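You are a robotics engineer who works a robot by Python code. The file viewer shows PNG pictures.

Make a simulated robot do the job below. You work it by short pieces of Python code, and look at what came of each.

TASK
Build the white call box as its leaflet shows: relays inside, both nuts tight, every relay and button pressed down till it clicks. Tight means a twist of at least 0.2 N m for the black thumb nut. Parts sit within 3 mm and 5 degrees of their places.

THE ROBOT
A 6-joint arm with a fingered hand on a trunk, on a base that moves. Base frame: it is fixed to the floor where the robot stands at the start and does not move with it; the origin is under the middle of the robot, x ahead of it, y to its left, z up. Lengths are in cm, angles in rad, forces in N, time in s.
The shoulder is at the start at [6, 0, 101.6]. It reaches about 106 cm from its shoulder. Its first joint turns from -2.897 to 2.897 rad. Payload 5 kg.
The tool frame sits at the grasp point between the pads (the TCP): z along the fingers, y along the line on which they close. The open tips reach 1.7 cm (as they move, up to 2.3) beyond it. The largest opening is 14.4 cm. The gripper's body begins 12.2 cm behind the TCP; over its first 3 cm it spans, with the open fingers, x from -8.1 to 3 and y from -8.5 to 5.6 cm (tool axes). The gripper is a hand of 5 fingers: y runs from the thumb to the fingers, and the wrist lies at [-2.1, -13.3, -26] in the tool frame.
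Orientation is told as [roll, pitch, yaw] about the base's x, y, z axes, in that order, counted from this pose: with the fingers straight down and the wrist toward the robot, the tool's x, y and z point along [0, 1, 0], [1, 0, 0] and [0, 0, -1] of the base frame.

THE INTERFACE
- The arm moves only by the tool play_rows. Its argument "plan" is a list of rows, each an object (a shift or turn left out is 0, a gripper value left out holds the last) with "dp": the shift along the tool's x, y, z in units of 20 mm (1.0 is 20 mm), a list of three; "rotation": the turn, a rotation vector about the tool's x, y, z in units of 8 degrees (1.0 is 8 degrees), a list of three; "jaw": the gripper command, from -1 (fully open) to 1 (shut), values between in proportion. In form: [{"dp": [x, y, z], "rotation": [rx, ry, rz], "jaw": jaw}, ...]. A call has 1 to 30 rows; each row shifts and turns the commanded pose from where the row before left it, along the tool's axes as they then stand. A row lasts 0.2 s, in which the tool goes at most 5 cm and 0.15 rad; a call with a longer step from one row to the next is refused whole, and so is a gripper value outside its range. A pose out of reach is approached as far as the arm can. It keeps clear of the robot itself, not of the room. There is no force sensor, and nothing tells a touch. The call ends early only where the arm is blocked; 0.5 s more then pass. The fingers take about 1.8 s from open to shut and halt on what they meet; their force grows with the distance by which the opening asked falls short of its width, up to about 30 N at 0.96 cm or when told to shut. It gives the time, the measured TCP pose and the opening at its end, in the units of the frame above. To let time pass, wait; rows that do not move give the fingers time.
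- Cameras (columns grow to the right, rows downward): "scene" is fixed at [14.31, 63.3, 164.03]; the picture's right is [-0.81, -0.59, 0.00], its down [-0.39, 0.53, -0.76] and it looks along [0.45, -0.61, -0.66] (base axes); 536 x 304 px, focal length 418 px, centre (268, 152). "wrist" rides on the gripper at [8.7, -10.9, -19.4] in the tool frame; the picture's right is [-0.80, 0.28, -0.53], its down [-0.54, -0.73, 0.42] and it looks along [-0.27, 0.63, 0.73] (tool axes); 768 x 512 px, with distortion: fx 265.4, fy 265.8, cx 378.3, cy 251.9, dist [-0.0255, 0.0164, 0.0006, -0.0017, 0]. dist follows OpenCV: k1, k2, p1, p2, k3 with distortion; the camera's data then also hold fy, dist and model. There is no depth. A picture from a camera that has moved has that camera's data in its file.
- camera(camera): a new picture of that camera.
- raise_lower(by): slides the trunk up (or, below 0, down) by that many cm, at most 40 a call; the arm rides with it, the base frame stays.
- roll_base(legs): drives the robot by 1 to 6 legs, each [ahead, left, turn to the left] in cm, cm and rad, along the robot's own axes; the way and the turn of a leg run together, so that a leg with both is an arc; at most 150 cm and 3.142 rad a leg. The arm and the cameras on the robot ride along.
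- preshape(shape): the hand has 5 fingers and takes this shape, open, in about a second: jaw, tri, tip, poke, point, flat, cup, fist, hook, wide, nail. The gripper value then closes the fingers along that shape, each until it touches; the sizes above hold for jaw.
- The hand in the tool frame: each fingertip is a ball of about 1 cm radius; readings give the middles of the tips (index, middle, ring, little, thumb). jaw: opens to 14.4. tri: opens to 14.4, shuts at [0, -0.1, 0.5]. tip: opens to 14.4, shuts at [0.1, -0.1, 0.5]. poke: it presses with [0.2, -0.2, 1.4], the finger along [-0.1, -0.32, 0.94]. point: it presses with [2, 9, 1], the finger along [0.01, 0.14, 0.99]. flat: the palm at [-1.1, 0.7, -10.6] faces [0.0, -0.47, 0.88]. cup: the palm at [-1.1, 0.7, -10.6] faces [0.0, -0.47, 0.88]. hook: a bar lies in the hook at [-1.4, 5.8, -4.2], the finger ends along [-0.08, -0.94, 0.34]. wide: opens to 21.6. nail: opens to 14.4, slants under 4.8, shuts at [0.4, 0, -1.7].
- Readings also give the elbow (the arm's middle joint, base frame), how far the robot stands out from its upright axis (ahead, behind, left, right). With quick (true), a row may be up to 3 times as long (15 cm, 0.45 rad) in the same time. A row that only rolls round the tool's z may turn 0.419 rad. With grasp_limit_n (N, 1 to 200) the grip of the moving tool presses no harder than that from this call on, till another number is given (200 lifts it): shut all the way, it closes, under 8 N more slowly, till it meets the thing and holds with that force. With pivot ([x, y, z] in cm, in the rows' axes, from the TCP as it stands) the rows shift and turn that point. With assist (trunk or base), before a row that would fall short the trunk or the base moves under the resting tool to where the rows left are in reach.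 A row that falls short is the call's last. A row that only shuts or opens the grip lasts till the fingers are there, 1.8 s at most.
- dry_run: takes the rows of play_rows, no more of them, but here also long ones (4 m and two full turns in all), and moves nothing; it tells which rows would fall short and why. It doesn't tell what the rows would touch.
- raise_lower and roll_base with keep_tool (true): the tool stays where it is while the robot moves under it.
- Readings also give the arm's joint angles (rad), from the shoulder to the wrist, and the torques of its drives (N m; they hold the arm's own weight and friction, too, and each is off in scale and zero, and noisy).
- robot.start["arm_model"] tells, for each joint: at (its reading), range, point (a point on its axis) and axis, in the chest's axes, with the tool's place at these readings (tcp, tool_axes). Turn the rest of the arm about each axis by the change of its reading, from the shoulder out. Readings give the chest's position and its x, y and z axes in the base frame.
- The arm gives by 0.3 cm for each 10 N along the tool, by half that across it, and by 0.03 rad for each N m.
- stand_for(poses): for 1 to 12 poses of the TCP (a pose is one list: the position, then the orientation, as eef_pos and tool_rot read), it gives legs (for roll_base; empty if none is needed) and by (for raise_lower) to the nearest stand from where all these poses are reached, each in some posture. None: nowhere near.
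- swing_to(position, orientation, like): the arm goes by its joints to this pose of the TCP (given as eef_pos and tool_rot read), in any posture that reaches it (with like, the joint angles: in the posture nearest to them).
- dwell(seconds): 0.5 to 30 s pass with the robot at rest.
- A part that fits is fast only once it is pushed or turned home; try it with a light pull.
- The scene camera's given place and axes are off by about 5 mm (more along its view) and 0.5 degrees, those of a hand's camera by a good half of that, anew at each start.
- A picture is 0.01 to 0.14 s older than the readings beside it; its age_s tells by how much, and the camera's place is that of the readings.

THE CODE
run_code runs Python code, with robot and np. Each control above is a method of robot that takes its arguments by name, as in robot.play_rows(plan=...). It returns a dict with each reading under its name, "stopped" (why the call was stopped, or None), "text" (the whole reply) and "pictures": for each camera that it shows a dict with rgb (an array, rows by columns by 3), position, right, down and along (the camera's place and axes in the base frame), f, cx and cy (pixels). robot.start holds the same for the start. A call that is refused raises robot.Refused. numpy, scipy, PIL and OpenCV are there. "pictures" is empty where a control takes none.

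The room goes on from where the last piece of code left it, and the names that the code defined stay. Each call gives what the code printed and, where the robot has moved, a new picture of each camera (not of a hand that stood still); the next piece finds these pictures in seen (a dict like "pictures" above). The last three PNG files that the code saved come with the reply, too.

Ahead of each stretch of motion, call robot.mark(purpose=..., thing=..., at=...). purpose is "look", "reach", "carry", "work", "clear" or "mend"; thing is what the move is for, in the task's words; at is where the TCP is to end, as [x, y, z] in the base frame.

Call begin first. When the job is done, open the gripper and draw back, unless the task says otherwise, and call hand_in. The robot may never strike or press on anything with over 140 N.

Request:
begin()

```text
The code runs in /workdir/runs/start0.
t: 0.0
eef_pos: [32.1, -34.61, 103.43]
tool_rot: [-0.001, -0.002, -0.001]
finger_gap: 14.37
shape: jaw
fingertips: [[0.89, 8.07, 0.5], [-1.57, 8.19, 0.61], [-4.01, 8.29, 0.04], [-6.14, 8.09, -2.61], [0.03, -8.37, 0.35]]
joint angles: [1.236, -0.154, 0.0, 2.004, 0.29, 1.354, -1.857]
joint torques: [0.27, -15.43, 0.19, -17.47, 2.21, 0.47, -0.06]
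elbow: [5.62, 1.49, 137.34]
trunk travel left (down, up): [-42.5, 16.5]
robot x, y, heading: [-0.01, 0.07, -0.0]
stands out: [42.9, 31.9, 31.9, 43.6]
chest position: [0.06, -0.1, 101.58]
chest axes: [[1.0, 0.0, 0.0], [0.0, 1.0, 0.0004], [0.0, -0.0004, 1.0]]
at 0 s; pictures: scene, wrist
```

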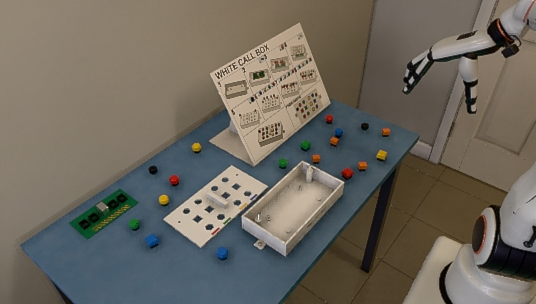

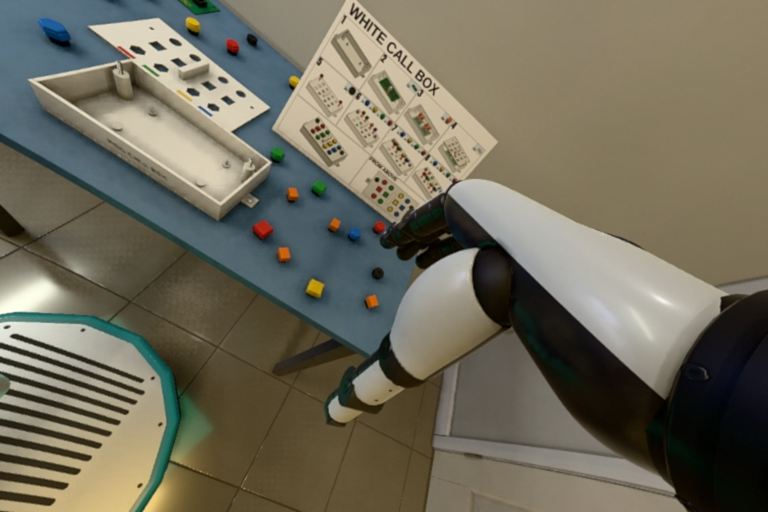

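```python
from PIL import Image
import cv2, os, json
print(robot.start.keys())
for k,v in robot.start.items():
    if k not in ('pictures','text'): print(k, v)
for n,p in robot.start['pictures'].items():
    print(n,{k:v for k,v in p.items() if k!='rgb'})
def zoom(img,box,s,name):
    x0,y0,x1,y1=box
    im=Image.fromarray(img).crop(box).resize((int((x1-x0)*s),int((y1-y0)*s)),Image.LANCZOS); im.save(name); return name
P=robot.start['pictures']
zoom(P['scene']['rgb'],(0,0,536,304),3,'s.png')
zoom(P['wrist']['rgb'],(260,0,510,230),5,'w.png')
zoom(P['wrist']['rgb'],(0,0,400,330),3.5,'w2.png')
print(os.listdir('.'))
```

```text
dict_keys(['stopped', 'text', 't', 'eef_pos', 'tool_rot', 'finger_gap', 'shape', 'fingertips', 'joint angles', 'joint torques', 'elbow', 'trunk travel left (down, up)', 'robot x, y, heading', 'stands out', 'chest position', 'chest axes', 'pictures', 'arm_model'])
stopped None
t 0.0
eef_pos [32.1, -34.61, 103.43]
tool_rot [-0.001, -0.002, -0.001]
finger_gap 14.37
shape jaw
fingertips [[0.89, 8.07, 0.5], [-1.57, 8.19, 0.61], [-4.01, 8.29, 0.04], [-6.14, 8.09, -2.61], [0.03, -8.37, 0.35]]
joint angles [1.236, -0.154, 0.0, 2.004, 0.29, 1.354, -1.857]
joint torques [0.27, -15.43, 0.19, -17.47, 2.21, 0.47, -0.06]
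elbow [5.62, 1.49, 137.34]
trunk travel left (down, up) [-42.5, 16.5]
robot x, y, heading [-0.01, 0.07, -0.0]
stands out [42.9, 31.9, 31.9, 43.6]
chest position [0.06, -0.1, 101.58]
chest axes [[1.0, 0.0, 0.0], [0.0, 1.0, 0.0004], [0.0, -0.0004, 1.0]]
arm_model {'at': [1.23517, -0.15411, 0.0, 2.00399, 0.29007, 1.35525, -1.8579], 'range': [[-2.86234, 2.86234], [-1.46608, 2.05949], [0.0, 0.0], [0.03491, 2.56563], [-2.86234, 2.86234], [-2.86234, 2.86234], [-3.00197, 3.00197]], 'point': [[6.0, 0.03, -17.14], [6.0, 0.04, 0.02], [5.46, 1.58, 10.51], [5.48, 1.53, 35.58], [9.99, -11.41, 35.73], [18.83, -36.73, 28.05], [23.04, -36.73, 22.46]], 'axis': [[0.0, -0.0004, -1.0], [0.9442, 0.3293, -0.0001], [0.0, 0.0, 0.0], [0.9442, 0.3293, -0.0001], [0.3166, -0.9078, -0.2752], [0.9643, -0.2451, 0.1004], [0.6018, -0.0003, -0.7986]], 'slides': [False, False, False, False, False, False, False], 'tcp': [32.16, -34.61, 2.03], 'tool_axes': [[0.0, 1.0, -0.0004], [1.0, 0.0, 0.0], [0.0, -0.0004, -1.0]]}
scene {'position': array([ 14.31,  63.3 , 164.03]), 'right': array([-0.8066, -0.5911,  0.    ]), 'down': array([-0.3873,  0.5286, -0.7554]), 'along': array([ 0.4465, -0.6093, -0.6553]), 'f': 417.6, 'cx': 268.0, 'cy': 152.0, 'age_s': 0.13}
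wrist {'position': array([ 21.19, -25.83, 122.9 ]), 'right': array([ 0.2824, -0.7969,  0.5341]), 'down': array([-0.7261, -0.5414, -0.4239]), 'along': array([ 0.627 , -0.2681, -0.7315]), 'f': 265.4, 'cx': 378.3, 'cy': 251.9, 'fy': 265.8, 'dist': array([-0.0255,  0.0164,  0.0006, -0.0017,  0.    ]), 'model': 'radial', 'age_s': 0.114}
['now.json', '.link', 'w2.png', '.new', '.mark', 's.png', 'w.png', '.shown', 'printed.txt', 'pics']
at 0 s; pictures: s.png, w.png, w2.png
```

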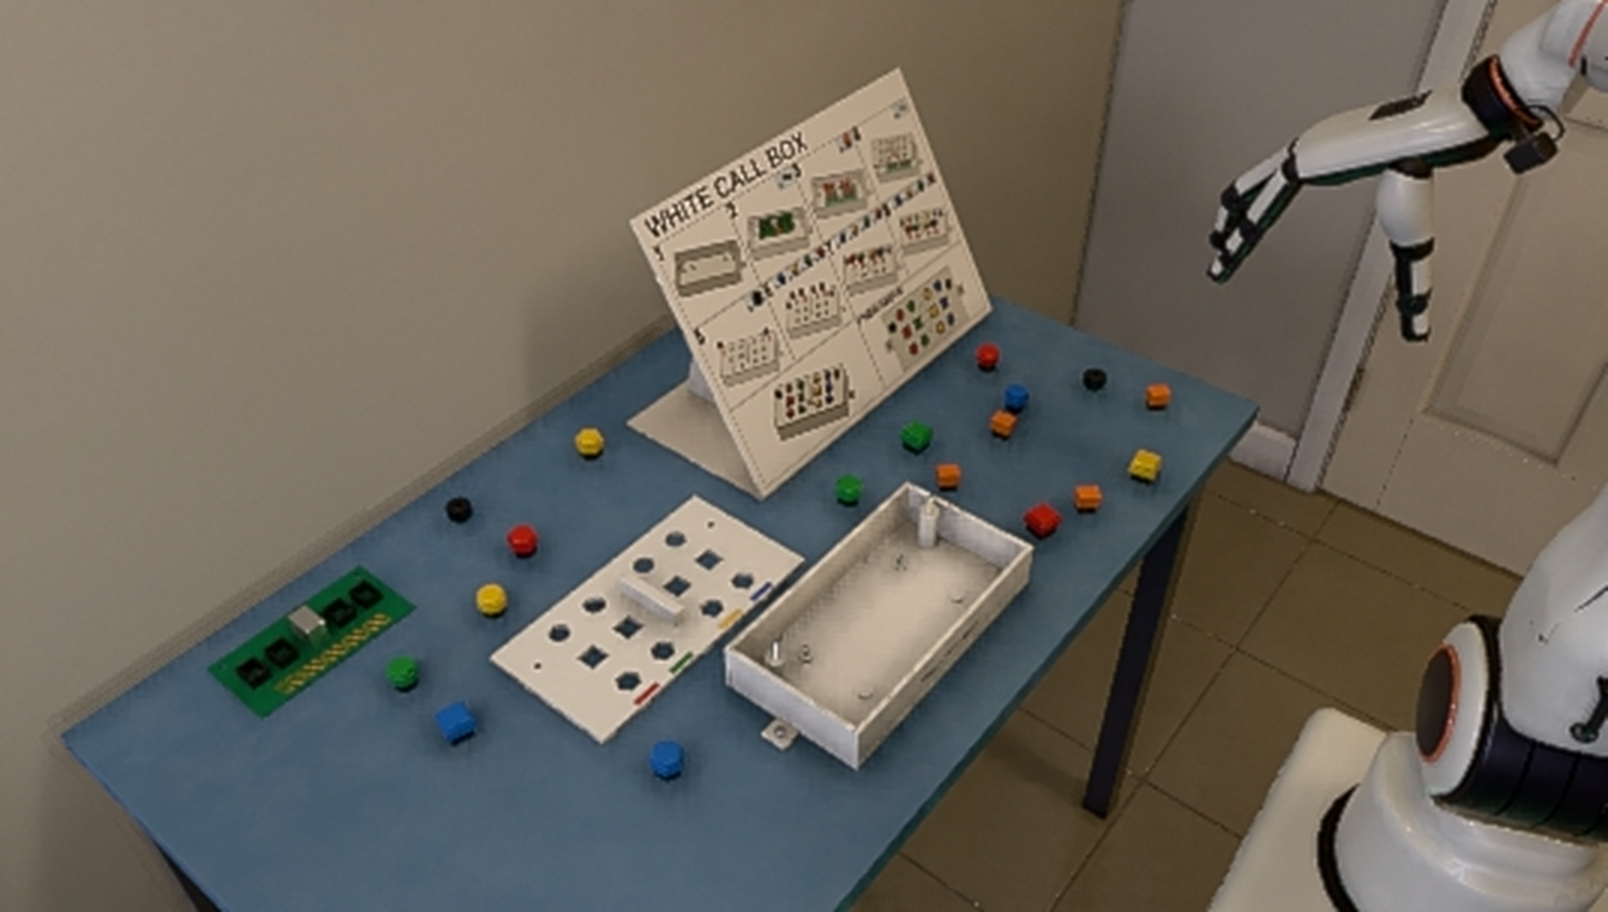

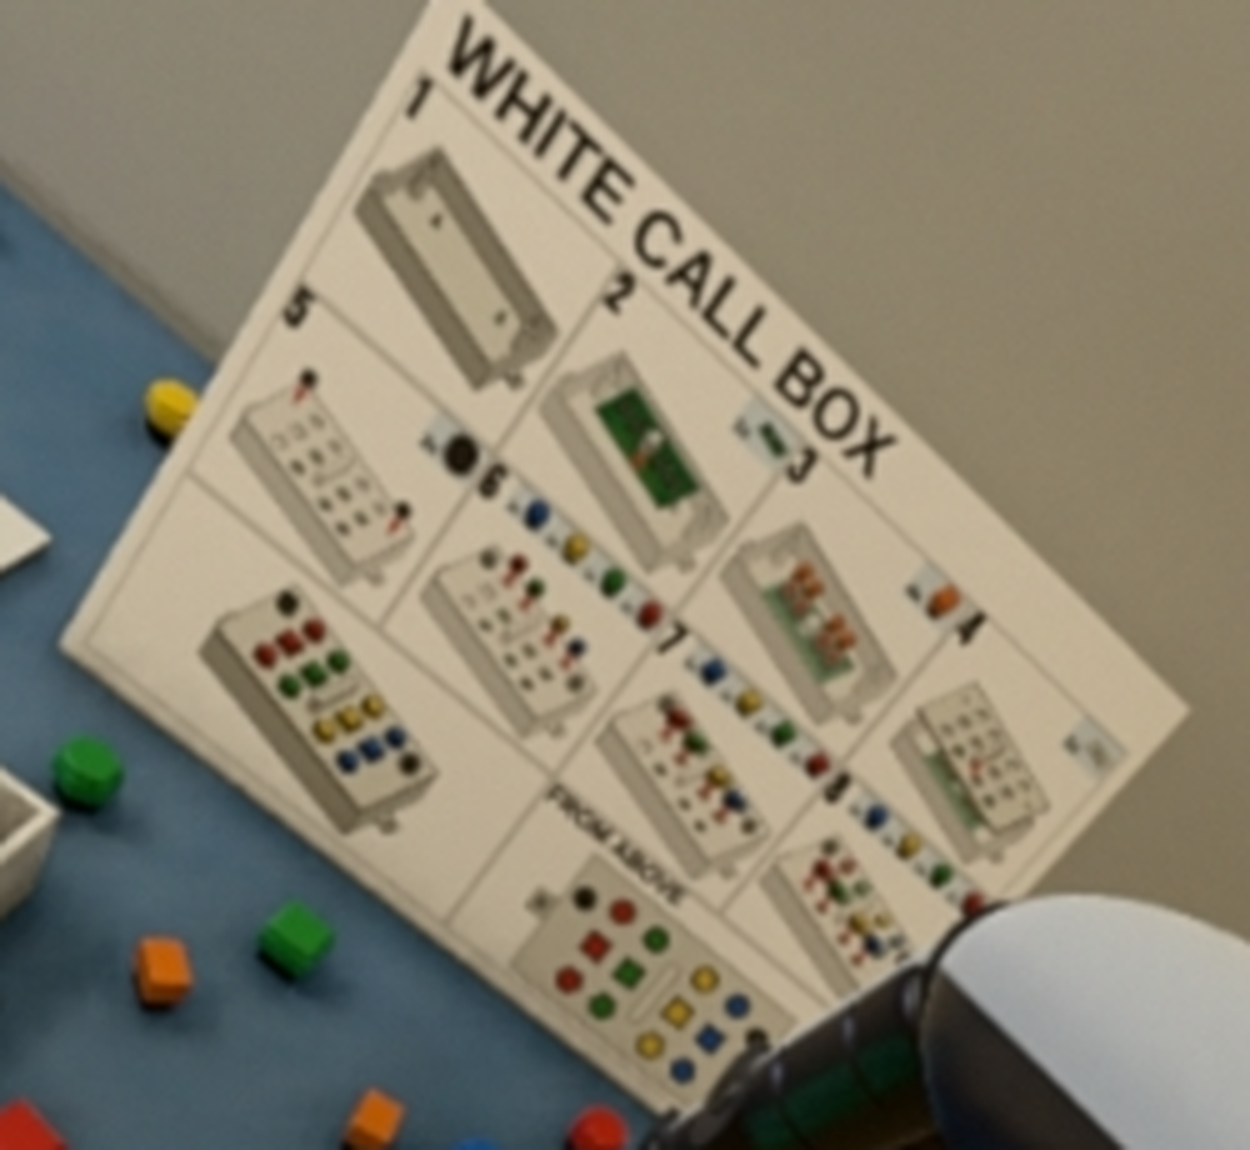

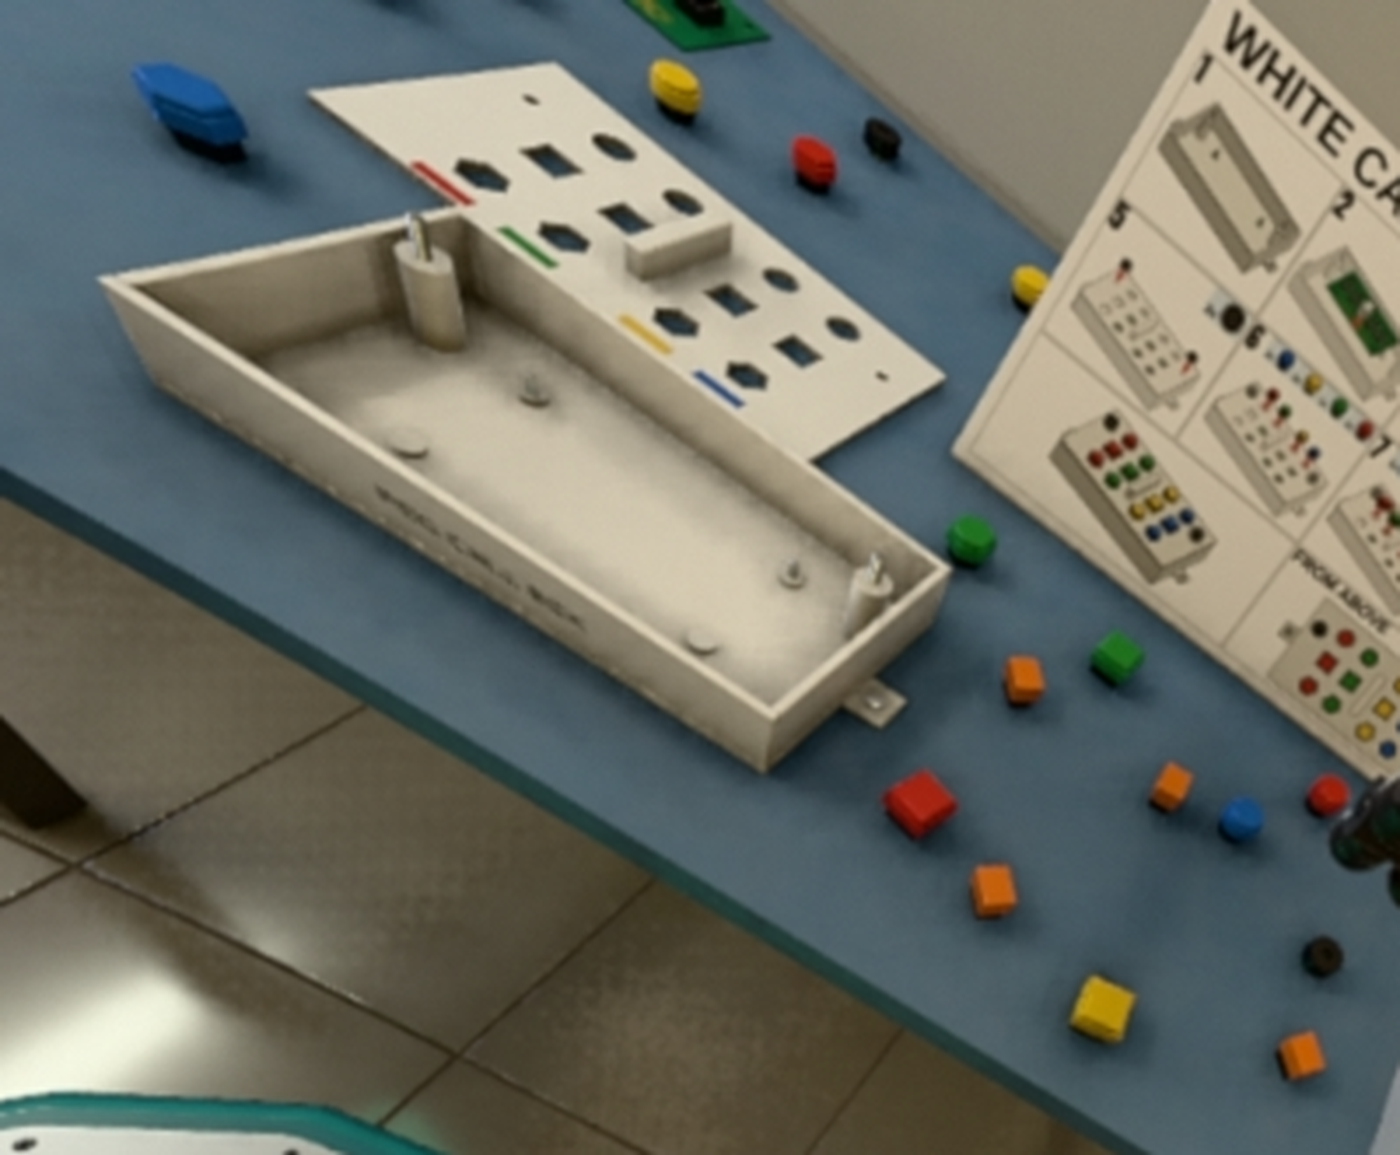

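```python
from scipy.spatial.transform import Rotation as Rot
from scipy.optimize import least_squares
np.set_printoptions(precision=3,suppress=True,linewidth=160)
def camR(c):
    R=np.array([c['right'],c['down'],c['along']],float)
    u,s,vt=np.linalg.svd(R); return u@vt
def proj(c,X):
    X=np.asarray(X,float); sh=X.shape[:-1]
    q=(X.reshape(-1,3)-c['position'])@camR(c).T
    x=q[:,0]/q[:,2]; y=q[:,1]/q[:,2]
    if 'dist' in c:
        k1,k2,p1,p2,k3=c['dist']; r2=x*x+y*y; g=1+k1*r2+k2*r2*r2+k3*r2**3
        x,y=x*g+2*p1*x*y+p2*(r2+2*x*x), y*g+p1*(r2+2*y*y)+2*p2*x*y
    return np.stack([c['f']*x+c['cx'],c.get('fy',c['f'])*y+c['cy']],-1).reshape(sh+(2,))
def ray(c,uv):
    u,v=uv; xd=(u-c['cx'])/c['f']; yd=(v-c['cy'])/c.get('fy',c['f']); x,y=xd,yd
    if 'dist' in c:
        k1,k2,p1,p2,k3=c['dist']
        for i in range(30):
            r2=x*x+y*y; g=1+k1*r2+k2*r2*r2+k3*r2**3
            x,y=(xd-(2*p1*x*y+p2*(r2+2*x*x)))/g,(yd-(p1*(r2+2*y*y)+2*p2*x*y))/g
    d=camR(c).T@np.array([x,y,1.]); return d/np.linalg.norm(d)
def onz(c,uv,z):
    d=ray(c,uv); return c['position']+d*(z-c['position'][2])/d[2]
def tri(obs):
    A=np.zeros((3,3)); b=np.zeros(3)
    for c,uv in obs:
        d=ray(c,uv); M=np.eye(3)-np.outer(d,d); A+=M; b+=M@c['position']
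    X=np.linalg.solve(A,b)
    return X,[np.round(proj(c,X)-uv,1) for c,uv in obs]
S0=P['scene']; W0=P['wrist']
pairs={'box near-left top':((857,730),(103,280)),'box near-right top':((1033,546),(771,714)),'box far-right top':((908,483),(950,568)),'box far-left top':((726,650),(465,207)),
'box near-right bot':((1030,580),(765,770)),'lid nl':((603,742),(308,93)),'lid fl':((490,658),(555,64)),'lid fr':((695,495),(945,376)),'leaf bl':((762,497),(953,453)),
'nutR':((1094,377),(1322,955)),'relay4':((1157,393),(1302,1052)),'ysq':((1145,462),(1103,1005)),'board fr':((360,566),(770,37)),'board nr':((415,607),(688,50))}
for k,(a,b) in pairs.items():
    print(k,*tri([(S0,np.array(a)/3),(W0,np.array(b)/3.5)]))
print('leaf TL',tri([(S0,np.array((630,217))/3),(W0,np.array((346,-1)))]))
print('leaf TR',tri([(S0,np.array((898,68))/3),(W0,np.array((260+1190/5,710/5)))]))
print(os.listdir('pics'))
```

```text
box near-left top [46.445 12.244 83.174] [array([0.4, 0.5]), array([ 1.2, -0.6])]
box near-right top [ 44.937 -13.508  83.778] [array([0.1, 0.1]), array([ 0.2, -0.2])]
box far-right top [ 58.662 -14.181  83.457] [array([0.3, 0.5]), array([ 0.7, -0.6])]
box far-left top [60.185 11.765 82.916] [array([-0., -0.]), array([-0.,  0.])]
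box near-right bot [ 44.805 -13.707  79.323] [array([-0. , -0.1]), array([-0.1,  0.1])]
lid nl [64.524 22.721 78.696] [array([0.1, 0.1]), array([ 0.2, -0.1])]
lid fl [78.481 22.119 78.734] [array([0.2, 0.5]), array([ 0.5, -0.4])]
lid fr [77.041 -4.144 79.145] [array([0.4, 1. ]), array([ 1. , -0.9])]
leaf bl [71.606 -8.036 78.921] [array([0.5, 1. ]), array([ 1.1, -1. ])]
nutR [ 52.816 -42.943  80.91 ] [array([0.5, 1. ]), array([ 1.3, -1.2])]
relay4 [ 45.85  -43.364  81.794] [array([0.5, 0.7]), array([ 0.9, -1. ])]
ysq [ 42.308 -32.653  81.571] [array([0.4, 0.4]), array([ 0.6, -0.8])]
board fr [96.905 21.498 78.377] [array([0.3, 0.7]), array([ 0.7, -0.6])]
board nr [88.869 21.78  78.332] [array([0.1, 0.3]), array([ 0.3, -0.2])]
leaf TL (array([ 86.698,  -8.591, 104.254]), [array([0.4, 4. ]), array([ 4.6, -4.3])])
leaf TR (array([ 84.743, -50.362, 104.788]), [array([-0.3,  1.8]), array([ 2.7, -1.1])])
['001_scene.png', '000_scene.png', '000_wrist.json', '000_scene.json', '001_wrist.json', '001_wrist.png', '000_wrist.png', '001_scene.json']
at 0 s; pictures: none, as the robot has not moved
```

```python
from PIL import ImageDraw
def ortho(c,z,xr,yr,s=20,name=None,grid=5,img=None):
    # image: up = +x, right = -y
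    xs=np.arange(xr[1],xr[0],-1/s); ys=np.arange(yr[1],yr[0],-1/s)
    Xg,Yg=np.meshgrid(xs,ys,indexing='ij')
    pts=np.stack([Xg,Yg,np.full_like(Xg,z)],-1)
    uv=proj(c,pts).astype(np.float32)
    im=cv2.remap(c['rgb'] if img is None else img,uv[...,0],uv[...,1],cv2.INTER_CUBIC)
    if name:
        I=Image.fromarray(im); d=ImageDraw.Draw(I)
        if grid:
            for x in np.arange(np.ceil(xr[0]/grid)*grid,xr[1]+1e-6,grid):
                r=(xr[1]-x)*s; d.line([(0,r),(12,r)],fill=(255,255,0)); d.text((14,r-5),f'{x:g}',fill=(255,255,0))
                for y in np.arange(np.ceil(yr[0]/grid)*grid,yr[1]+1e-6,grid):
                    q=(yr[1]-y)*s; d.line([(q-2,r),(q+2,r)],fill=(255,0,255)); d.line([(q,r-2),(q,r+2)],fill=(255,0,255))
            for y in np.arange(np.ceil(yr[0]/grid)*grid,yr[1]+1e-6,grid):
                q=(yr[1]-y)*s; d.line([(q,0),(q,12)],fill=(255,255,0)); d.text((q+2,12),f'{y:g}',fill=(255,255,0))
        I.save(name)
    return im
ortho(S0,79,(30,105),(-55,50),14,'s.png');ortho(W0,79,(30,105),(-55,50),14,'w.png')
def rectq(c,quad,W,H,name):
    M=cv2.getPerspectiveTransform(np.float32(quad),np.float32([(0,0),(W,0),(W,H),(0,H)]))
    im=cv2.warpPerspective(c['rgb'],M,(W,H),flags=cv2.INTER_CUBIC); Image.fromarray(im).save(name)
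rectq(W0,[(349,-6),(498,142),(412,238),(272,129)],1500,1100,'w2.png')
```

```text
at 0 s; pictures: s.png, w.png, w2.png
```

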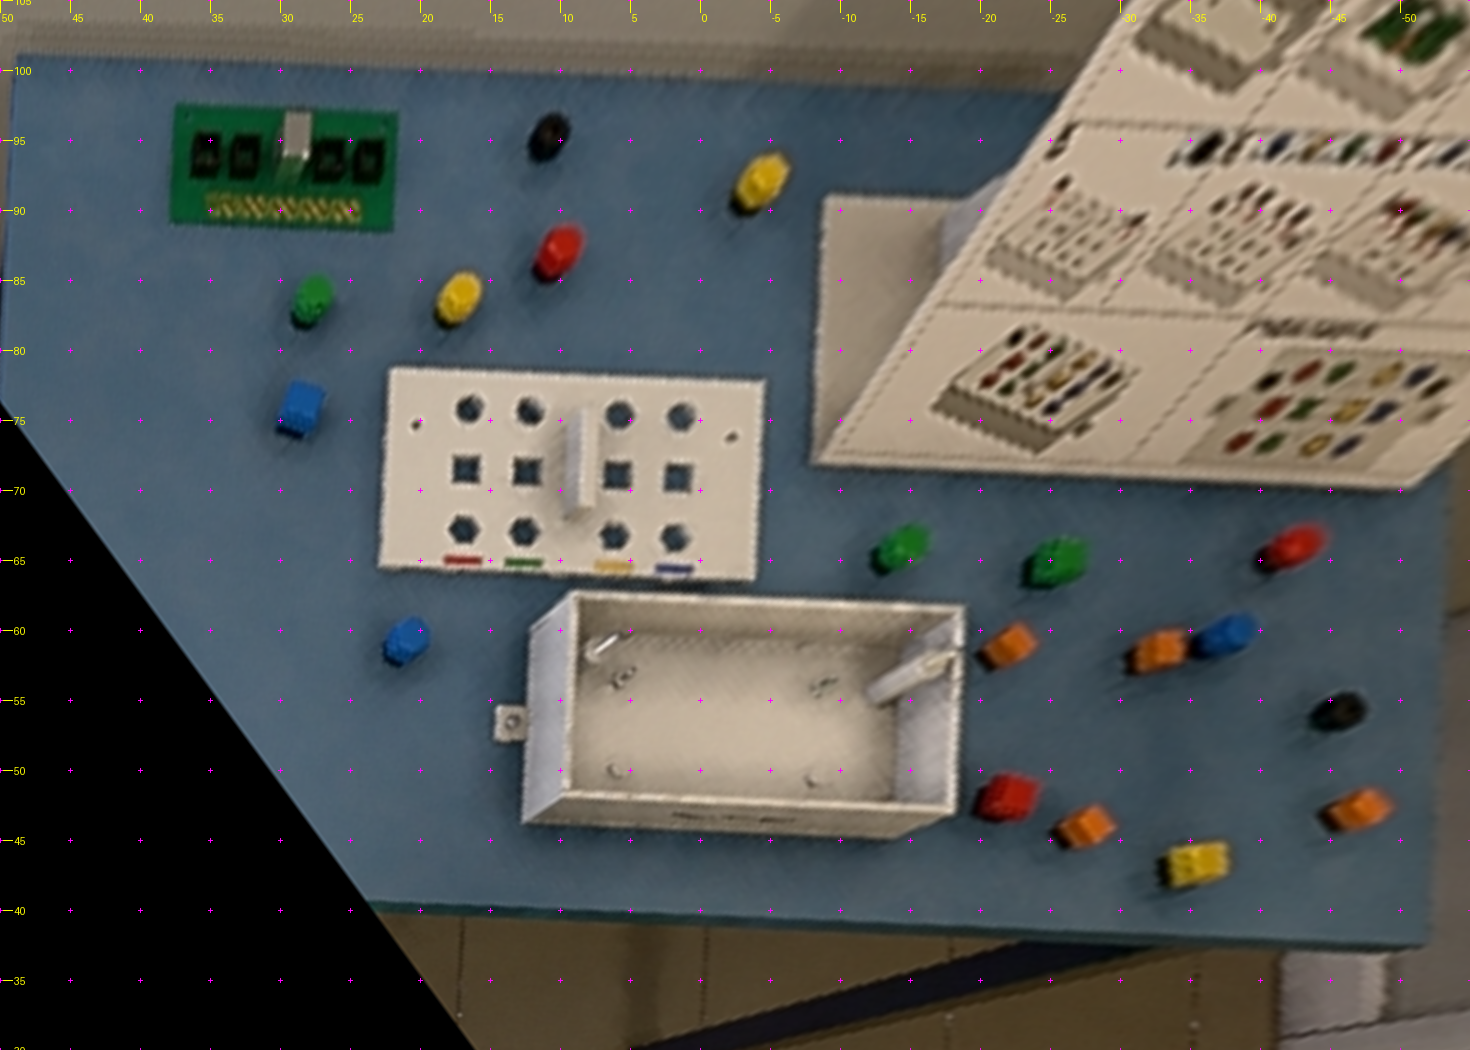

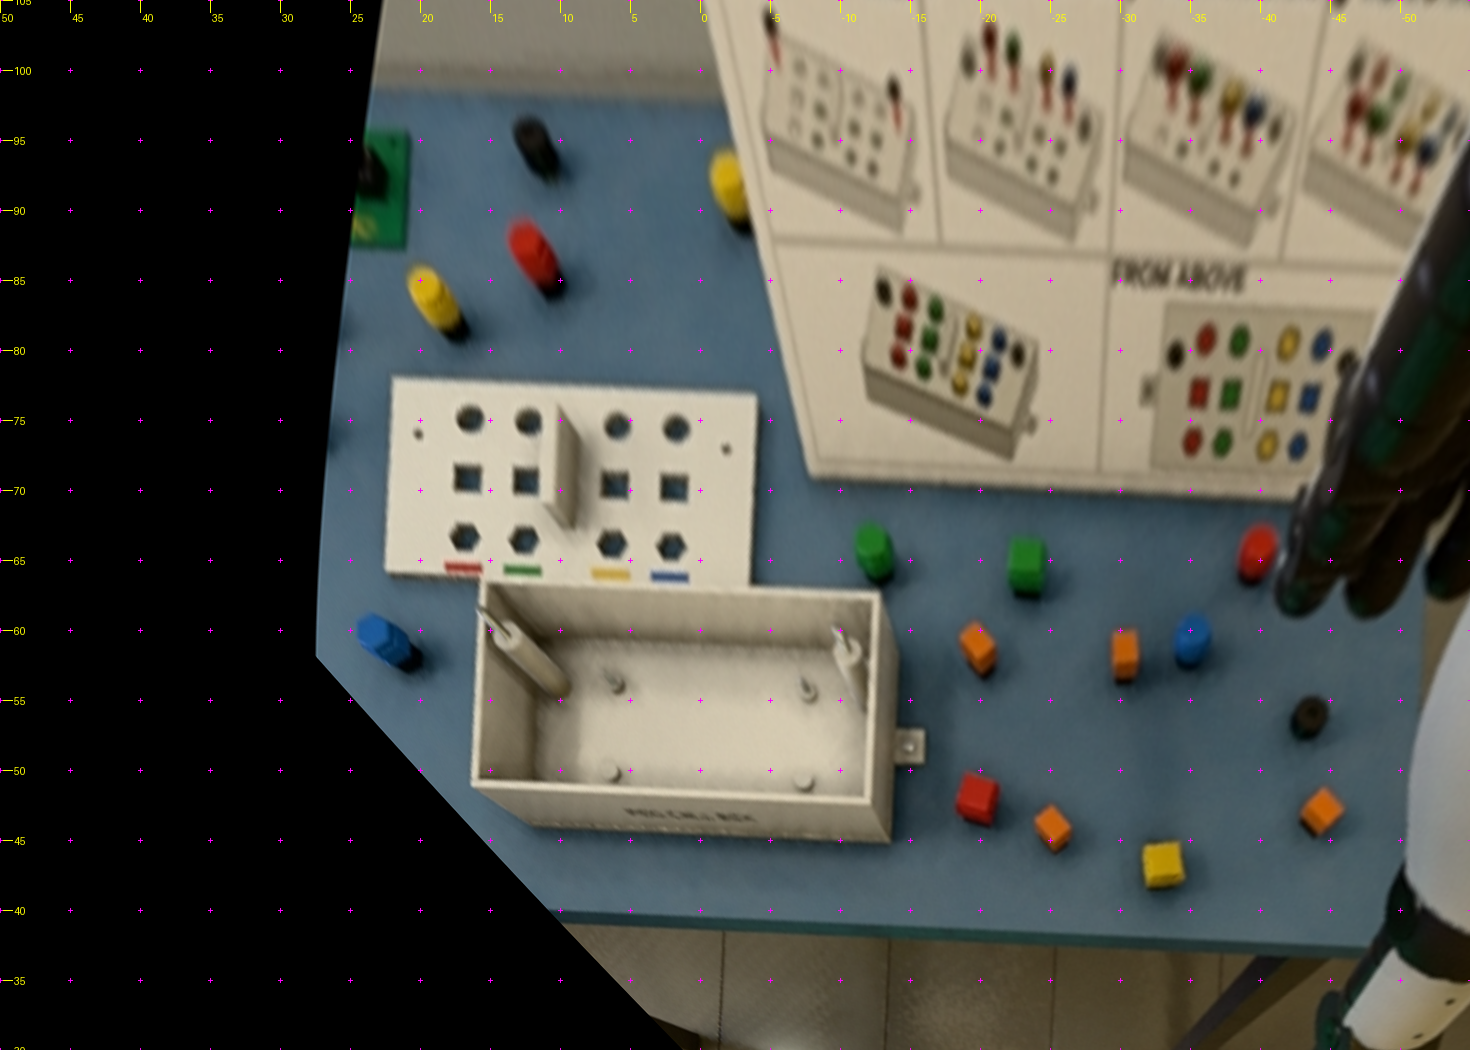

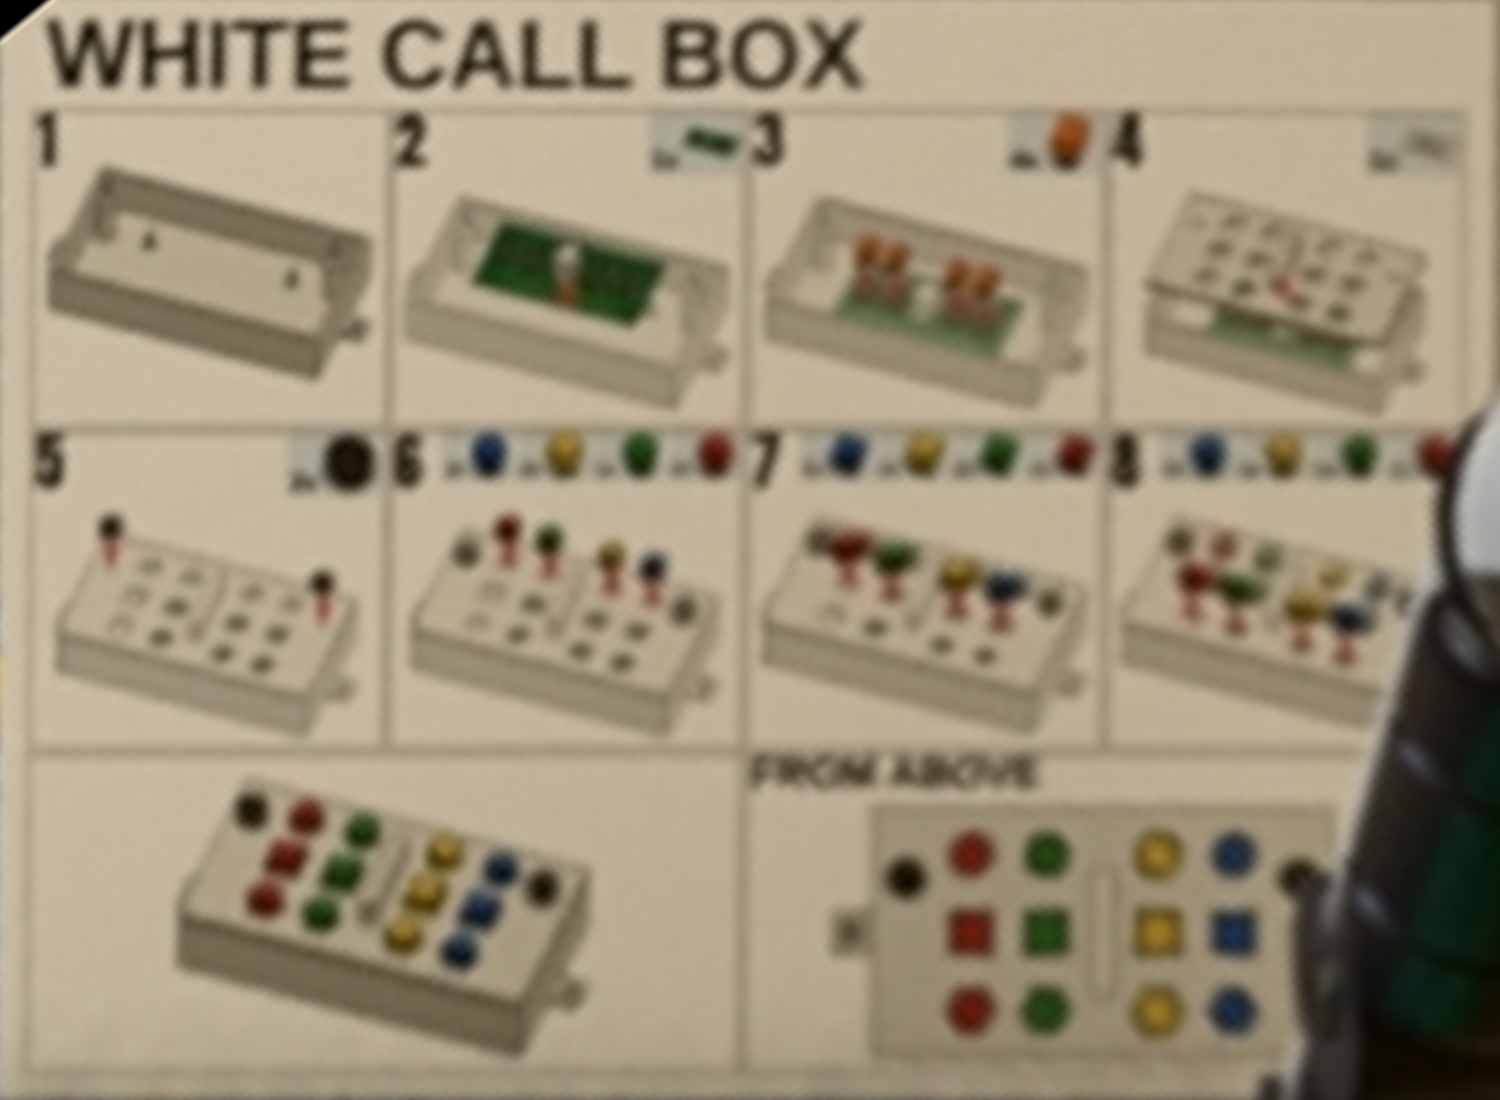

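```python
AM=robot.start['arm_model']
R0=np.array([[0,1,0],[1,0,0],[0,0,-1.]]).T
def rpy2R(rpy): return Rot.from_euler('xyz',rpy).as_matrix()@R0
def R2rpy(R): return Rot.from_matrix(R@R0.T).as_euler('xyz')
qa=np.array(AM['at']); qr=np.array(AM['range']); JP=np.array(AM['point']); JA=np.array(AM['axis'])
def fk(q,chest=np.array([0,0,101.58]),pts=False):
    R=np.eye(3); t=np.zeros(3); out=[]
    for i in range(7):
        out.append(R@JP[i]+t+chest)
        if i==2: continue
        Ri=Rot.from_rotvec(JA[i]/np.linalg.norm(JA[i])*(q[i]-qa[i])).as_matrix()
        t=R@(JP[i]-Ri@JP[i])+t; R=R@Ri
    p=R@np.array(AM['tcp'])+t+chest; Rt=R@np.array(AM['tool_axes']).T
    return (p,Rt,np.array(out)) if pts else (p,Rt)
idx=[0,1,3,4,5,6]
def ik(p,R,q0,chest=np.array([0,0,101.58])):
    def f(x):
        q=np.zeros(7); q[idx]=x; pp,RR=fk(q,chest)
        return np.r_[pp-p,30*Rot.from_matrix(RR@R.T).as_rotvec()]
    x0=np.clip(np.array(q0)[idx],qr[idx,0]+1e-3,qr[idx,1]-1e-3)
    r=least_squares(f,x0,bounds=(qr[idx,0],qr[idx,1]),max_nfev=60)
    q=np.zeros(7); q[idx]=r.x; return q,np.linalg.norm(r.fun)
def track(p0,y0,q,p1,y1,n=8,chest=np.array([0,0,101.58])):
    worst=0
    for s in np.linspace(0,1,n+1)[1:]:
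        q,e=ik(np.array(p0)*(1-s)+np.array(p1)*s,rpy2R([0,0,y0*(1-s)+y1*s]),q,chest); worst=max(worst,e)
    return q,e,worst
q0=np.array(robot.start['joint angles']); p0=np.array(robot.start['eef_pos'])
for nm,p in dict(board=(92.5,29.5,82),box=(53,-1,82),lid=(71,9,82),nutfar=(94,11,80),yfar=(90,-3,81),relay=(46,-43,81),redr=(65,-40,81),studL=(56,10,85),studR=(55,-12,85)).items():
    print(nm)
    for y in (-1.57,-0.8,0,0.8,1.57):
        q,e,w=track(p0,0,q0,p,y,5); print('  ',y,q,round(e,2),round(w,2))
```

```text
board
   -1.57 [-0.472  1.388  0.     0.205 -1.185  1.856  1.42 ] 12.91 12.91
   -0.8 [-0.457  1.393  0.     0.205 -1.059  1.462  0.939] 5.73 5.73
   0 [-0.357  1.382  0.     0.205 -0.558  1.089  0.154] 1.16 1.16
   0.8 [-0.232  1.389  0.     0.205  0.096  1.108 -0.99 ] 3.16 3.16
   1.57 [-0.182  1.394  0.     0.205  0.244  1.444 -1.895] 9.67 9.67
box
   -1.57 [-0.268  0.312  0.     2.038 -1.071  1.303  1.902] 0.0 0.0
   -0.8 [-0.193  0.09   0.     2.339 -1.256  0.709  1.688] 0.0 0.0
   0 [ 0.094  0.015  0.     2.428  0.778  0.091 -0.897] 0.0 0.0
   0.8 [ 0.299  0.188  0.     2.212  0.801  0.798 -2.097] 0.0 0.0
   1.57 [ 0.285  0.418  0.     1.88   0.298  1.364 -2.625] 0.0 0.0
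lid
   -1.57 [-0.341  0.811  0.     1.229 -1.116  1.661  1.615] 0.0 0.0
   -0.8 [-0.305  0.548  0.     1.673 -1.096  0.929  1.435] 0.0 0.0
   0 [-0.132  0.439  0.     1.847 -0.422  0.264  0.386] 0.0 0.0
   0.8 [ 0.036  0.56   0.     1.654  0.652  0.745 -1.651] 0.0 0.0
   1.57 [ 0.065  0.829  0.     1.199  0.258  1.481 -2.335] 0.0 0.0
nutfar
   -1.57 [-0.276  1.412  0.     0.205 -1.195  1.801  1.288] 8.97 8.97
   -0.8 [-0.24   1.409  0.     0.205 -0.986  1.395  0.772] 2.05 2.05
   0 [-0.118  1.19   0.     0.6   -0.325  0.829 -0.04 ] 0.0 0.0
   0.8 [-0.001  1.411  0.     0.205  0.175  1.222 -1.279] 2.58 2.58
   1.57 [ 0.027  1.411  0.     0.205  0.191  1.587 -2.13 ] 9.63 9.63
yfar
   -1.57 [-0.125  1.395  0.     0.205 -1.23   1.847  1.119] 4.21 4.21
   -0.8 [-0.069  1.072  0.     0.79  -0.905  1.083  0.865] 0.0 0.0
   0 [ 0.073  0.964  0.     0.985 -0.079  0.637 -0.294] 0.0 0.0
   0.8 [ 0.182  1.392  0.     0.205  0.164  1.412 -1.501] 0.66 0.66
   1.57 [ 0.191  1.392  0.     0.205  0.086  1.789 -2.33 ] 7.92 7.92
relay
   -1.57 [ 0.665  0.367  0.     1.989 -1.18   0.692  1.528] 0.0 0.0
   -0.8 [ 0.875  0.309  0.     2.074  0.344  0.142 -0.472] 0.0 0.0
   0 [ 1.037  0.463  0.     1.839  0.711  0.821 -1.94 ] 0.0 0.0
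   0.8 [ 1.033  0.718  0.     1.418  0.214  1.51  -2.558] 0.0 0.0
   1.57 [ 0.881  0.841  0.     1.187 -0.243  1.858 -3.002] 5.28 5.28
redr
   -1.57 [ 0.439  0.714  0.     1.424 -1.065  1.016  1.347] 0.0 0.0
   -0.8 [ 0.586  0.588  0.     1.637 -0.524  0.358  0.497] 0.0 0.0
   0 [ 0.746  0.697  0.     1.454  0.575  0.733 -1.484] 0.0 0.0
   0.8 [ 0.784  1.026  0.     0.875  0.208  1.569 -2.247] 0.0 0.0
   1.57 [ 0.711  1.294  0.     0.372 -0.309  2.244 -3.002] 3.9 3.9
studL
   -1.57 [-0.453  0.419  0.     1.791 -1.052  1.551  1.839] 0.0 0.0
   -0.8 [-0.432  0.179  0.     2.129 -1.145  0.952  1.608] 0.0 0.0
   0 [-0.211  0.04   0.     2.301 -0.716  0.24   0.755] 0.0 0.0
   0.8 [ 0.026  0.158  0.     2.157  0.787  0.663 -1.759] 0.0 0.0
   1.57 [ 0.065  0.395  0.     1.827  0.377  1.297 -2.405] 0.0 0.0
studR
   -1.57 [-0.028  0.268  0.     2.009 -1.109  1.222  1.725] 0.0 0.0
   -0.8 [ 0.103  0.063  0.     2.274 -1.129  0.557  1.377] 0.0 0.0
   0 [ 0.378  0.063  0.     2.275  0.785  0.341 -1.243] 0.0 0.0
   0.8 [ 0.51   0.277  0.     1.997  0.575  1.033 -2.153] 0.0 0.0
   1.57 [ 0.461  0.513  0.     1.646  0.106  1.611 -2.751] 0.0 0.0
at 0 s; pictures: none, as the robot has not moved
```

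```python
for z in (20,30,40,50,60,65,70):
    print(z,'wrist rim',onz(W0,(178,420),z),onz(W0,(150,345),z),onz(W0,(40,313),z),' scene box',onz(S0,(440,237),z),onz(S0,(405,302),z))
T=dict(board=((92.5,29.5,82),(0,)),box=((53,-1,82),(-0.8,0,0.8)),lid=((71,9,82),(-1.57,1.57)),lidbox=((53,-1,86),(-1.57,1.57)),nutfar=((94,11,80),(0,)),yfar=((90,-3,81),(-1.2,-0.8,)),relay=((46,-43,81),(-0.8,0)),redr=((65,-40,81),(-0.5,)),studL=((56,10,85),(-1.57,0,1.57)),studR=((55,-12,85),(-1.57,0,1.57)),near=((48,5,85),(0,)))
for dx,dy,dz in [(0,0,-20),(8,0,-20),(10,0,-25),(12,0,-25),(12,0,-30),(10,5,-22)]:
    ch=np.array([dx,dy,101.58+dz]); print('stand',dx,dy,dz)
    qs,e,w=track(p0+np.array([dx,dy,dz]),0,q0,(55,0,100),0,4,ch)
    for nm,(p,ys) in T.items():
        s=''
        for y in ys:
            q,e,w=track((55,0,100),0,qs,p,y,4,ch); s+=f' | y{y}: q2 {q[1]:.2f} q4 {q[3]:.2f} q5 {q[4]:.2f} q6 {q[5]:.2f} q7 {q[6]:.2f} e {e:.1f}'
        print('  ',nm,s)
```

```text
[25.248 -2.117 65.   ]  scene box [ 18.648 -27.909  65.   ] [18.879 -2.249 65.   ]
70 wrist rim [ 19.366 -26.152  70.   ] [ 26.208 -16.763  70.   ] [24.897 -4.165 70.   ]  scene box [ 18.429 -23.304  70.   ] [18.649  1.06  70.   ]
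stand 0 0 -20
   board  | y0: q2 1.14 q4 0.21 q5 -0.60 q6 1.29 q7 0.03 e 4.1
   box  | y-0.8: q2 -0.20 q4 2.09 q5 -0.97 q6 1.14 q7 0.98 e 0.0 | y0: q2 -0.29 q4 2.17 q5 -0.09 q6 0.73 q7 -0.34 e 0.0 | y0.8: q2 -0.09 q4 1.98 q5 0.34 q6 1.22 q7 -1.72 e 0.0
   lid  | y-1.57: q2 0.69 q4 0.94 q5 -1.35 q6 2.14 q7 1.14 e 0.0 | y1.57: q2 0.71 q4 0.90 q5 0.02 q6 1.92 q7 -2.27 e 0.0
   lidbox  | y-1.57: q2 0.05 q4 1.73 q5 -1.23 q6 1.89 q7 1.30 e 0.0 | y1.57: q2 0.18 q4 1.58 q5 -0.01 q6 1.94 q7 -2.54 e 0.0
   nutfar  | y0: q2 1.15 q4 0.21 q5 -0.44 q6 1.31 q7 -0.24 e 1.6
   yfar  | y-1.2: q2 1.14 q4 0.21 q5 -1.20 q6 1.84 q7 0.67 e 3.5 | y-0.8: q2 1.13 q4 0.20 q5 -0.98 q6 1.63 q7 0.37 e 0.6
   relay  | y-0.8: q2 0.05 q4 1.86 q5 -0.10 q6 0.69 q7 -0.31 e 0.0 | y0: q2 0.24 q4 1.63 q5 0.32 q6 1.20 q7 -1.64 e 0.0
   redr  | y-0.5: q2 0.40 q4 1.40 q5 -0.07 q6 0.82 q7 -0.45 e 0.0
   studL  | y-1.57: q2 0.24 q4 1.52 q5 -1.27 q6 2.06 q7 1.35 e 0.0 | y0: q2 -0.20 q4 2.01 q5 -0.41 q6 0.82 q7 0.11 e 0.0 | y1.57: q2 0.21 q4 1.56 q5 0.11 q6 1.74 q7 -2.28 e 0.0
   studR  | y-1.57: q2 0.06 q4 1.74 q5 -1.17 q6 1.68 q7 1.22 e 0.0 | y0: q2 -0.18 q4 1.99 q5 0.11 q6 0.87 q7 -0.78 e 0.0 | y1.57: q2 0.35 q4 1.37 q5 -0.15 q6 2.12 q7 -2.76 e 0.0
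   near  | y0: q2 -0.46 q4 2.22 q5 -0.31 q6 0.86 q7 -0.08 e 0.0
stand 8 0 -20
   board  | y0: q2 0.90 q4 0.58 q5 -0.62 q6 1.26 q7 0.11 e 0.0
   box  | y-0.8: q2 -0.44 q4 2.28 q5 -0.98 q6 1.22 q7 0.97 e 0.0 | y0: q2 -0.54 q4 2.35 q5 -0.09 q6 0.81 q7 -0.40 e 0.0 | y0.8: q2 -0.30 q4 2.18 q5 0.32 q6 1.28 q7 -1.79 e 0.0
   lid  | y-1.57: q2 0.43 q4 1.34 q5 -1.26 q6 2.01 q7 1.33 e 0.0 | y1.57: q2 0.43 q4 1.34 q5 0.11 q6 1.76 q7 -2.29 e 0.0
   lidbox  | y-1.57: q2 -0.17 q4 1.96 q5 -1.23 q6 1.93 q7 1.33 e 0.0 | y1.57: q2 -0.04 q4 1.82 q5 -0.03 q6 1.94 q7 -2.60 e 0.0
   nutfar  | y0: q2 0.71 q4 0.95 q5 -0.37 q6 0.98 q7 -0.08 e 0.0
   yfar  | y-1.2: q2 0.83 q4 0.73 q5 -1.16 q6 1.72 q7 0.84 e 0.0 | y-0.8: q2 0.64 q4 1.05 q5 -0.91 q6 1.27 q7 0.69 e 0.0
   relay  | y-0.8: q2 -0.08 q4 2.00 q5 0.06 q6 0.70 q7 -0.56 e 0.0 | y0: q2 0.14 q4 1.75 q5 0.33 q6 1.28 q7 -1.81 e 0.0
   redr  | y-0.5: q2 0.23 q4 1.64 q5 0.04 q6 0.77 q7 -0.59 e 0.0
   studL  | y-1.57: q2 0.04 q4 1.77 q5 -1.25 q6 2.07 q7 1.44 e 0.0 | y0: q2 -0.43 q4 2.20 q5 -0.46 q6 0.88 q7 0.15 e 0.0 | y1.57: q2 -0.01 q4 1.82 q5 0.13 q6 1.71 q7 -2.30 e 0.0
   studR  | y-1.57: q2 -0.16 q4 1.98 q5 -1.16 q6 1.67 q7 1.24 e 0.0 | y0: q2 -0.39 q4 2.17 q5 0.14 q6 0.94 q7 -0.91 e 0.0 | y1.57: q2 0.15 q4 1.64 q5 -0.16 q6 2.10 q7 -2.84 e 0.0
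   near  | y0: q2 -0.72 q4 2.38 q5 -0.37 q6 0.98 q7 -0.08 e 0.0
stand 10 0 -25
   board  | y0: q2 0.85 q4 0.55 q5 -0.65 q6 1.36 q7 0.06 e 0.0
   box  | y-0.8: q2 -0.52 q4 2.21 q5 -1.00 q6 1.38 q7 0.84 e 0.0 | y0: q2 -0.62 q4 2.28 q5 -0.16 q6 0.99 q7 -0.44 e 0.0 | y0.8: q2 -0.38 q4 2.12 q5 0.23 q6 1.44 q7 -1.78 e 0.0
   lid  | y-1.57: q2 0.36 q4 1.31 q5 -1.33 q6 2.13 q7 1.22 e 0.0 | y1.57: q2 0.36 q4 1.32 q5 0.05 q6 1.86 q7 -2.28 e 0.0
   lidbox  | y-1.57: q2 -0.23 q4 1.89 q5 -1.32 q6 2.09 q7 1.19 e 0.0 | y1.57: q2 -0.10 q4 1.77 q5 -0.11 q6 2.10 q7 -2.63 e 0.0
   nutfar  | y0: q2 0.64 q4 0.95 q5 -0.39 q6 1.07 q7 -0.12 e 0.0
   yfar  | y-1.2: q2 0.76 q4 0.72 q5 -1.19 q6 1.81 q7 0.76 e 0.0 | y-0.8: q2 0.57 q4 1.04 q5 -0.92 q6 1.36 q7 0.62 e 0.0
   relay  | y-0.8: q2 -0.14 q4 1.93 q5 0.02 q6 0.86 q7 -0.62 e 0.0 | y0: q2 0.09 q4 1.68 q5 0.25 q6 1.42 q7 -1.81 e 0.0
   redr  | y-0.5: q2 0.17 q4 1.59 q5 0.00 q6 0.90 q7 -0.63 e 0.0
   studL  | y-1.57: q2 -0.02 q4 1.71 q5 -1.36 q6 2.24 q7 1.29 e 0.0 | y0: q2 -0.50 q4 2.13 q5 -0.50 q6 1.05 q7 0.09 e 0.0 | y1.57: q2 -0.08 q4 1.77 q5 0.06 q6 1.84 q7 -2.29 e 0.0
   studR  | y-1.57: q2 -0.23 q4 1.92 q5 -1.21 q6 1.81 q7 1.10 e 0.0 | y0: q2 -0.45 q4 2.10 q5 0.07 q6 1.11 q7 -0.94 e 0.0 | y1.57: q2 0.09 q4 1.59 q5 -0.26 q6 2.26 q7 -2.90 e 0.0
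   near  | y0: q2 -0.77 q4 2.28 q5 -0.43 q6 1.16 q7 -0.14 e 0.0
stand 12 0 -25
   board  | y0: q2 0.73 q4 0.75 q5 -0.63 q6 1.27 q7 0.13 e 0.0
   box  | y-0.8: q2 -0.58 q4 2.25 q5 -1.01 q6 1.42 q7 0.83 e 0.0 | y0: q2 -0.68 q4 2.31 q5 -0.16 q6 1.02 q7 -0.46 e 0.0 | y0.8: q2 -0.43 q4 2.16 q5 0.22 q6 1.47 q7 -1.80 e 0.0
   lid  | y-1.57: q2 0.30 q4 1.39 q5 -1.32 q6 2.12 q7 1.25 e 0.0 | y1.57: q2 0.30 q4 1.40 q5 0.07 q6 1.84 q7 -2.29 e 0.0
   lidbox  | y-1.57: q2 -0.28 q4 1.94 q5 -1.33 q6 2.12 q7 1.18 e 0.0 | y1.57: q2 -0.15 q4 1.82 q5 -0.12 q6 2.11 q7 -2.65 e 0.0
   nutfar  | y0: q2 0.56 q4 1.07 q5 -0.38 q6 1.02 q7 -0.09 e 0.0
   yfar  | y-1.2: q2 0.66 q4 0.88 q5 -1.17 q6 1.74 q7 0.83 e 0.0 | y-0.8: q2 0.49 q4 1.15 q5 -0.91 q6 1.32 q7 0.66 e 0.0
   relay  | y-0.8: q2 -0.16 q4 1.95 q5 0.05 q6 0.87 q7 -0.69 e 0.0 | y0: q2 0.07 q4 1.70 q5 0.24 q6 1.44 q7 -1.86 e 0.0
   redr  | y-0.5: q2 0.13 q4 1.64 q5 0.03 q6 0.89 q7 -0.67 e 0.0
   studL  | y-1.57: q2 -0.07 q4 1.76 q5 -1.36 q6 2.26 q7 1.30 e 0.0 | y0: q2 -0.55 q4 2.16 q5 -0.52 q6 1.08 q7 0.10 e 0.0 | y1.57: q2 -0.14 q4 1.83 q5 0.06 q6 1.84 q7 -2.29 e 0.0
   studR  | y-1.57: q2 -0.29 q4 1.97 q5 -1.22 q6 1.82 q7 1.09 e 0.0 | y0: q2 -0.50 q4 2.13 q5 0.07 q6 1.14 q7 -0.98 e 0.0 | y1.57: q2 0.04 q4 1.64 q5 -0.28 q6 2.27 q7 -2.93 e 0.0
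   near  | y0: q2 -0.83 q4 2.31 q5 -0.45 q6 1.21 q7 -0.14 e 0.0
stand 12 0 -30
   board  | y0: q2 0.83 q4 0.44 q5 -0.70 q6 1.51 q7 -0.02 e 0.0
   box  | y-0.8: q2 -0.57 q4 2.13 q5 -1.04 q6 1.54 q7 0.71 e 0.0 | y0: q2 -0.67 q4 2.18 q5 -0.21 q6 1.16 q7 -0.49 e 0.0 | y0.8: q2 -0.43 q4 2.03 q5 0.15 q6 1.60 q7 -1.78 e 0.0
   lid  | y-1.57: q2 0.31 q4 1.26 q5 -1.44 q6 2.29 q7 1.08 e 0.0 | y1.57: q2 0.30 q4 1.27 q5 -0.00 q6 1.98 q7 -2.28 e 0.0
   lidbox  | y-1.57: q2 -0.27 q4 1.81 q5 -1.45 q6 2.28 q7 1.01 e 0.0 | y1.57: q2 -0.14 q4 1.69 q5 -0.21 q6 2.27 q7 -2.68 e 0.0
   nutfar  | y0: q2 0.58 q4 0.92 q5 -0.42 q6 1.18 q7 -0.16 e 0.0
   yfar  | y-1.2: q2 0.71 q4 0.68 q5 -1.24 q6 1.92 q7 0.65 e 0.0 | y-0.8: q2 0.51 q4 1.00 q5 -0.94 q6 1.46 q7 0.53 e 0.0
   relay  | y-0.8: q2 -0.17 q4 1.84 q5 -0.02 q6 1.01 q7 -0.69 e 0.0 | y0: q2 0.07 q4 1.59 q5 0.17 q6 1.57 q7 -1.83 e 0.0
   redr  | y-0.5: q2 0.12 q4 1.53 q5 -0.04 q6 1.03 q7 -0.67 e 0.0
   studL  | y-1.57: q2 -0.06 q4 1.63 q5 -1.51 q6 2.45 q7 1.10 e 0.0 | y0: q2 -0.54 q4 2.03 q5 -0.55 q6 1.22 q7 0.02 e 0.0 | y1.57: q2 -0.13 q4 1.70 q5 -0.01 q6 1.98 q7 -2.29 e 0.0
   studR  | y-1.57: q2 -0.28 q4 1.84 q5 -1.28 q6 1.95 q7 0.96 e 0.0 | y0: q2 -0.49 q4 2.00 q5 0.00 q6 1.28 q7 -0.97 e 0.0 | y1.57: q2 0.05 q4 1.51 q5 -0.39 q6 2.46 q7 -3.00 e 0.0
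   near  | y0: q2 -0.80 q4 2.17 q5 -0.49 q6 1.34 q7 -0.19 e 0.0
stand 10 5 -22
   board  | y0: q2 0.71 q4 0.86 q5 -0.56 q6 1.14 q7 0.11 e 0.0
   box  | y-0.8: q2 -0.54 q4 2.30 q5 -0.90 q6 1.19 q7 0.77 e 0.0 | y0: q2 -0.58 q4 2.32 q5 0.03 q6 0.93 q7 -0.71 e 0.0 | y0.8: q2 -0.30 q4 2.13 q5 0.25 q6 1.45 q7 -1.95 e 0.0
   lid  | y-1.57: q2 0.31 q4 1.45 q5 -1.25 q6 1.95 q7 1.30 e 0.0 | y1.57: q2 0.38 q4 1.36 q5 0.05 q6 1.86 q7 -2.39 e 0.0
   lidbox  | y-1.57: q2 -0.27 q4 2.00 q5 -1.24 q6 1.90 q7 1.22 e 0.0 | y1.57: q2 -0.04 q4 1.78 q5 -0.14 q6 2.10 q7 -2.76 e 0.0
   nutfar  | y0: q2 0.61 q4 1.06 q5 -0.30 q6 0.96 q7 -0.18 e 0.0
   yfar  | y-1.2: q2 0.72 q4 0.87 q5 -1.11 q6 1.64 q7 0.83 e 0.0 | y-0.8: q2 0.56 q4 1.12 q5 -0.86 q6 1.23 q7 0.63 e 0.0
   relay  | y-0.8: q2 -0.00 q4 1.86 q5 0.10 q6 0.80 q7 -0.71 e 0.0 | y0: q2 0.24 q4 1.58 q5 0.26 q6 1.40 q7 -1.86 e 0.0
   redr  | y-0.5: q2 0.28 q4 1.52 q5 0.07 q6 0.87 q7 -0.73 e 0.0
   studL  | y-1.57: q2 -0.08 q4 1.85 q5 -1.27 q6 2.06 q7 1.36 e 0.0 | y0: q2 -0.53 q4 2.22 q5 -0.34 q6 0.94 q7 -0.10 e 0.0 | y1.57: q2 -0.06 q4 1.82 q5 0.04 q6 1.85 q7 -2.43 e 0.0
   studR  | y-1.57: q2 -0.22 q4 1.98 q5 -1.14 q6 1.62 q7 1.12 e 0.0 | y0: q2 -0.37 q4 2.11 q5 0.18 q6 1.07 q7 -1.13 e 0.0 | y1.57: q2 0.17 q4 1.56 q5 -0.29 q6 2.26 q7 -3.00 e 0.0
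   near  | y0: q2 -0.79 q4 2.36 q5 -0.20 q6 1.08 q7 -0.44 e 0.0
at 0 s; pictures: none, as the robot has not moved
```

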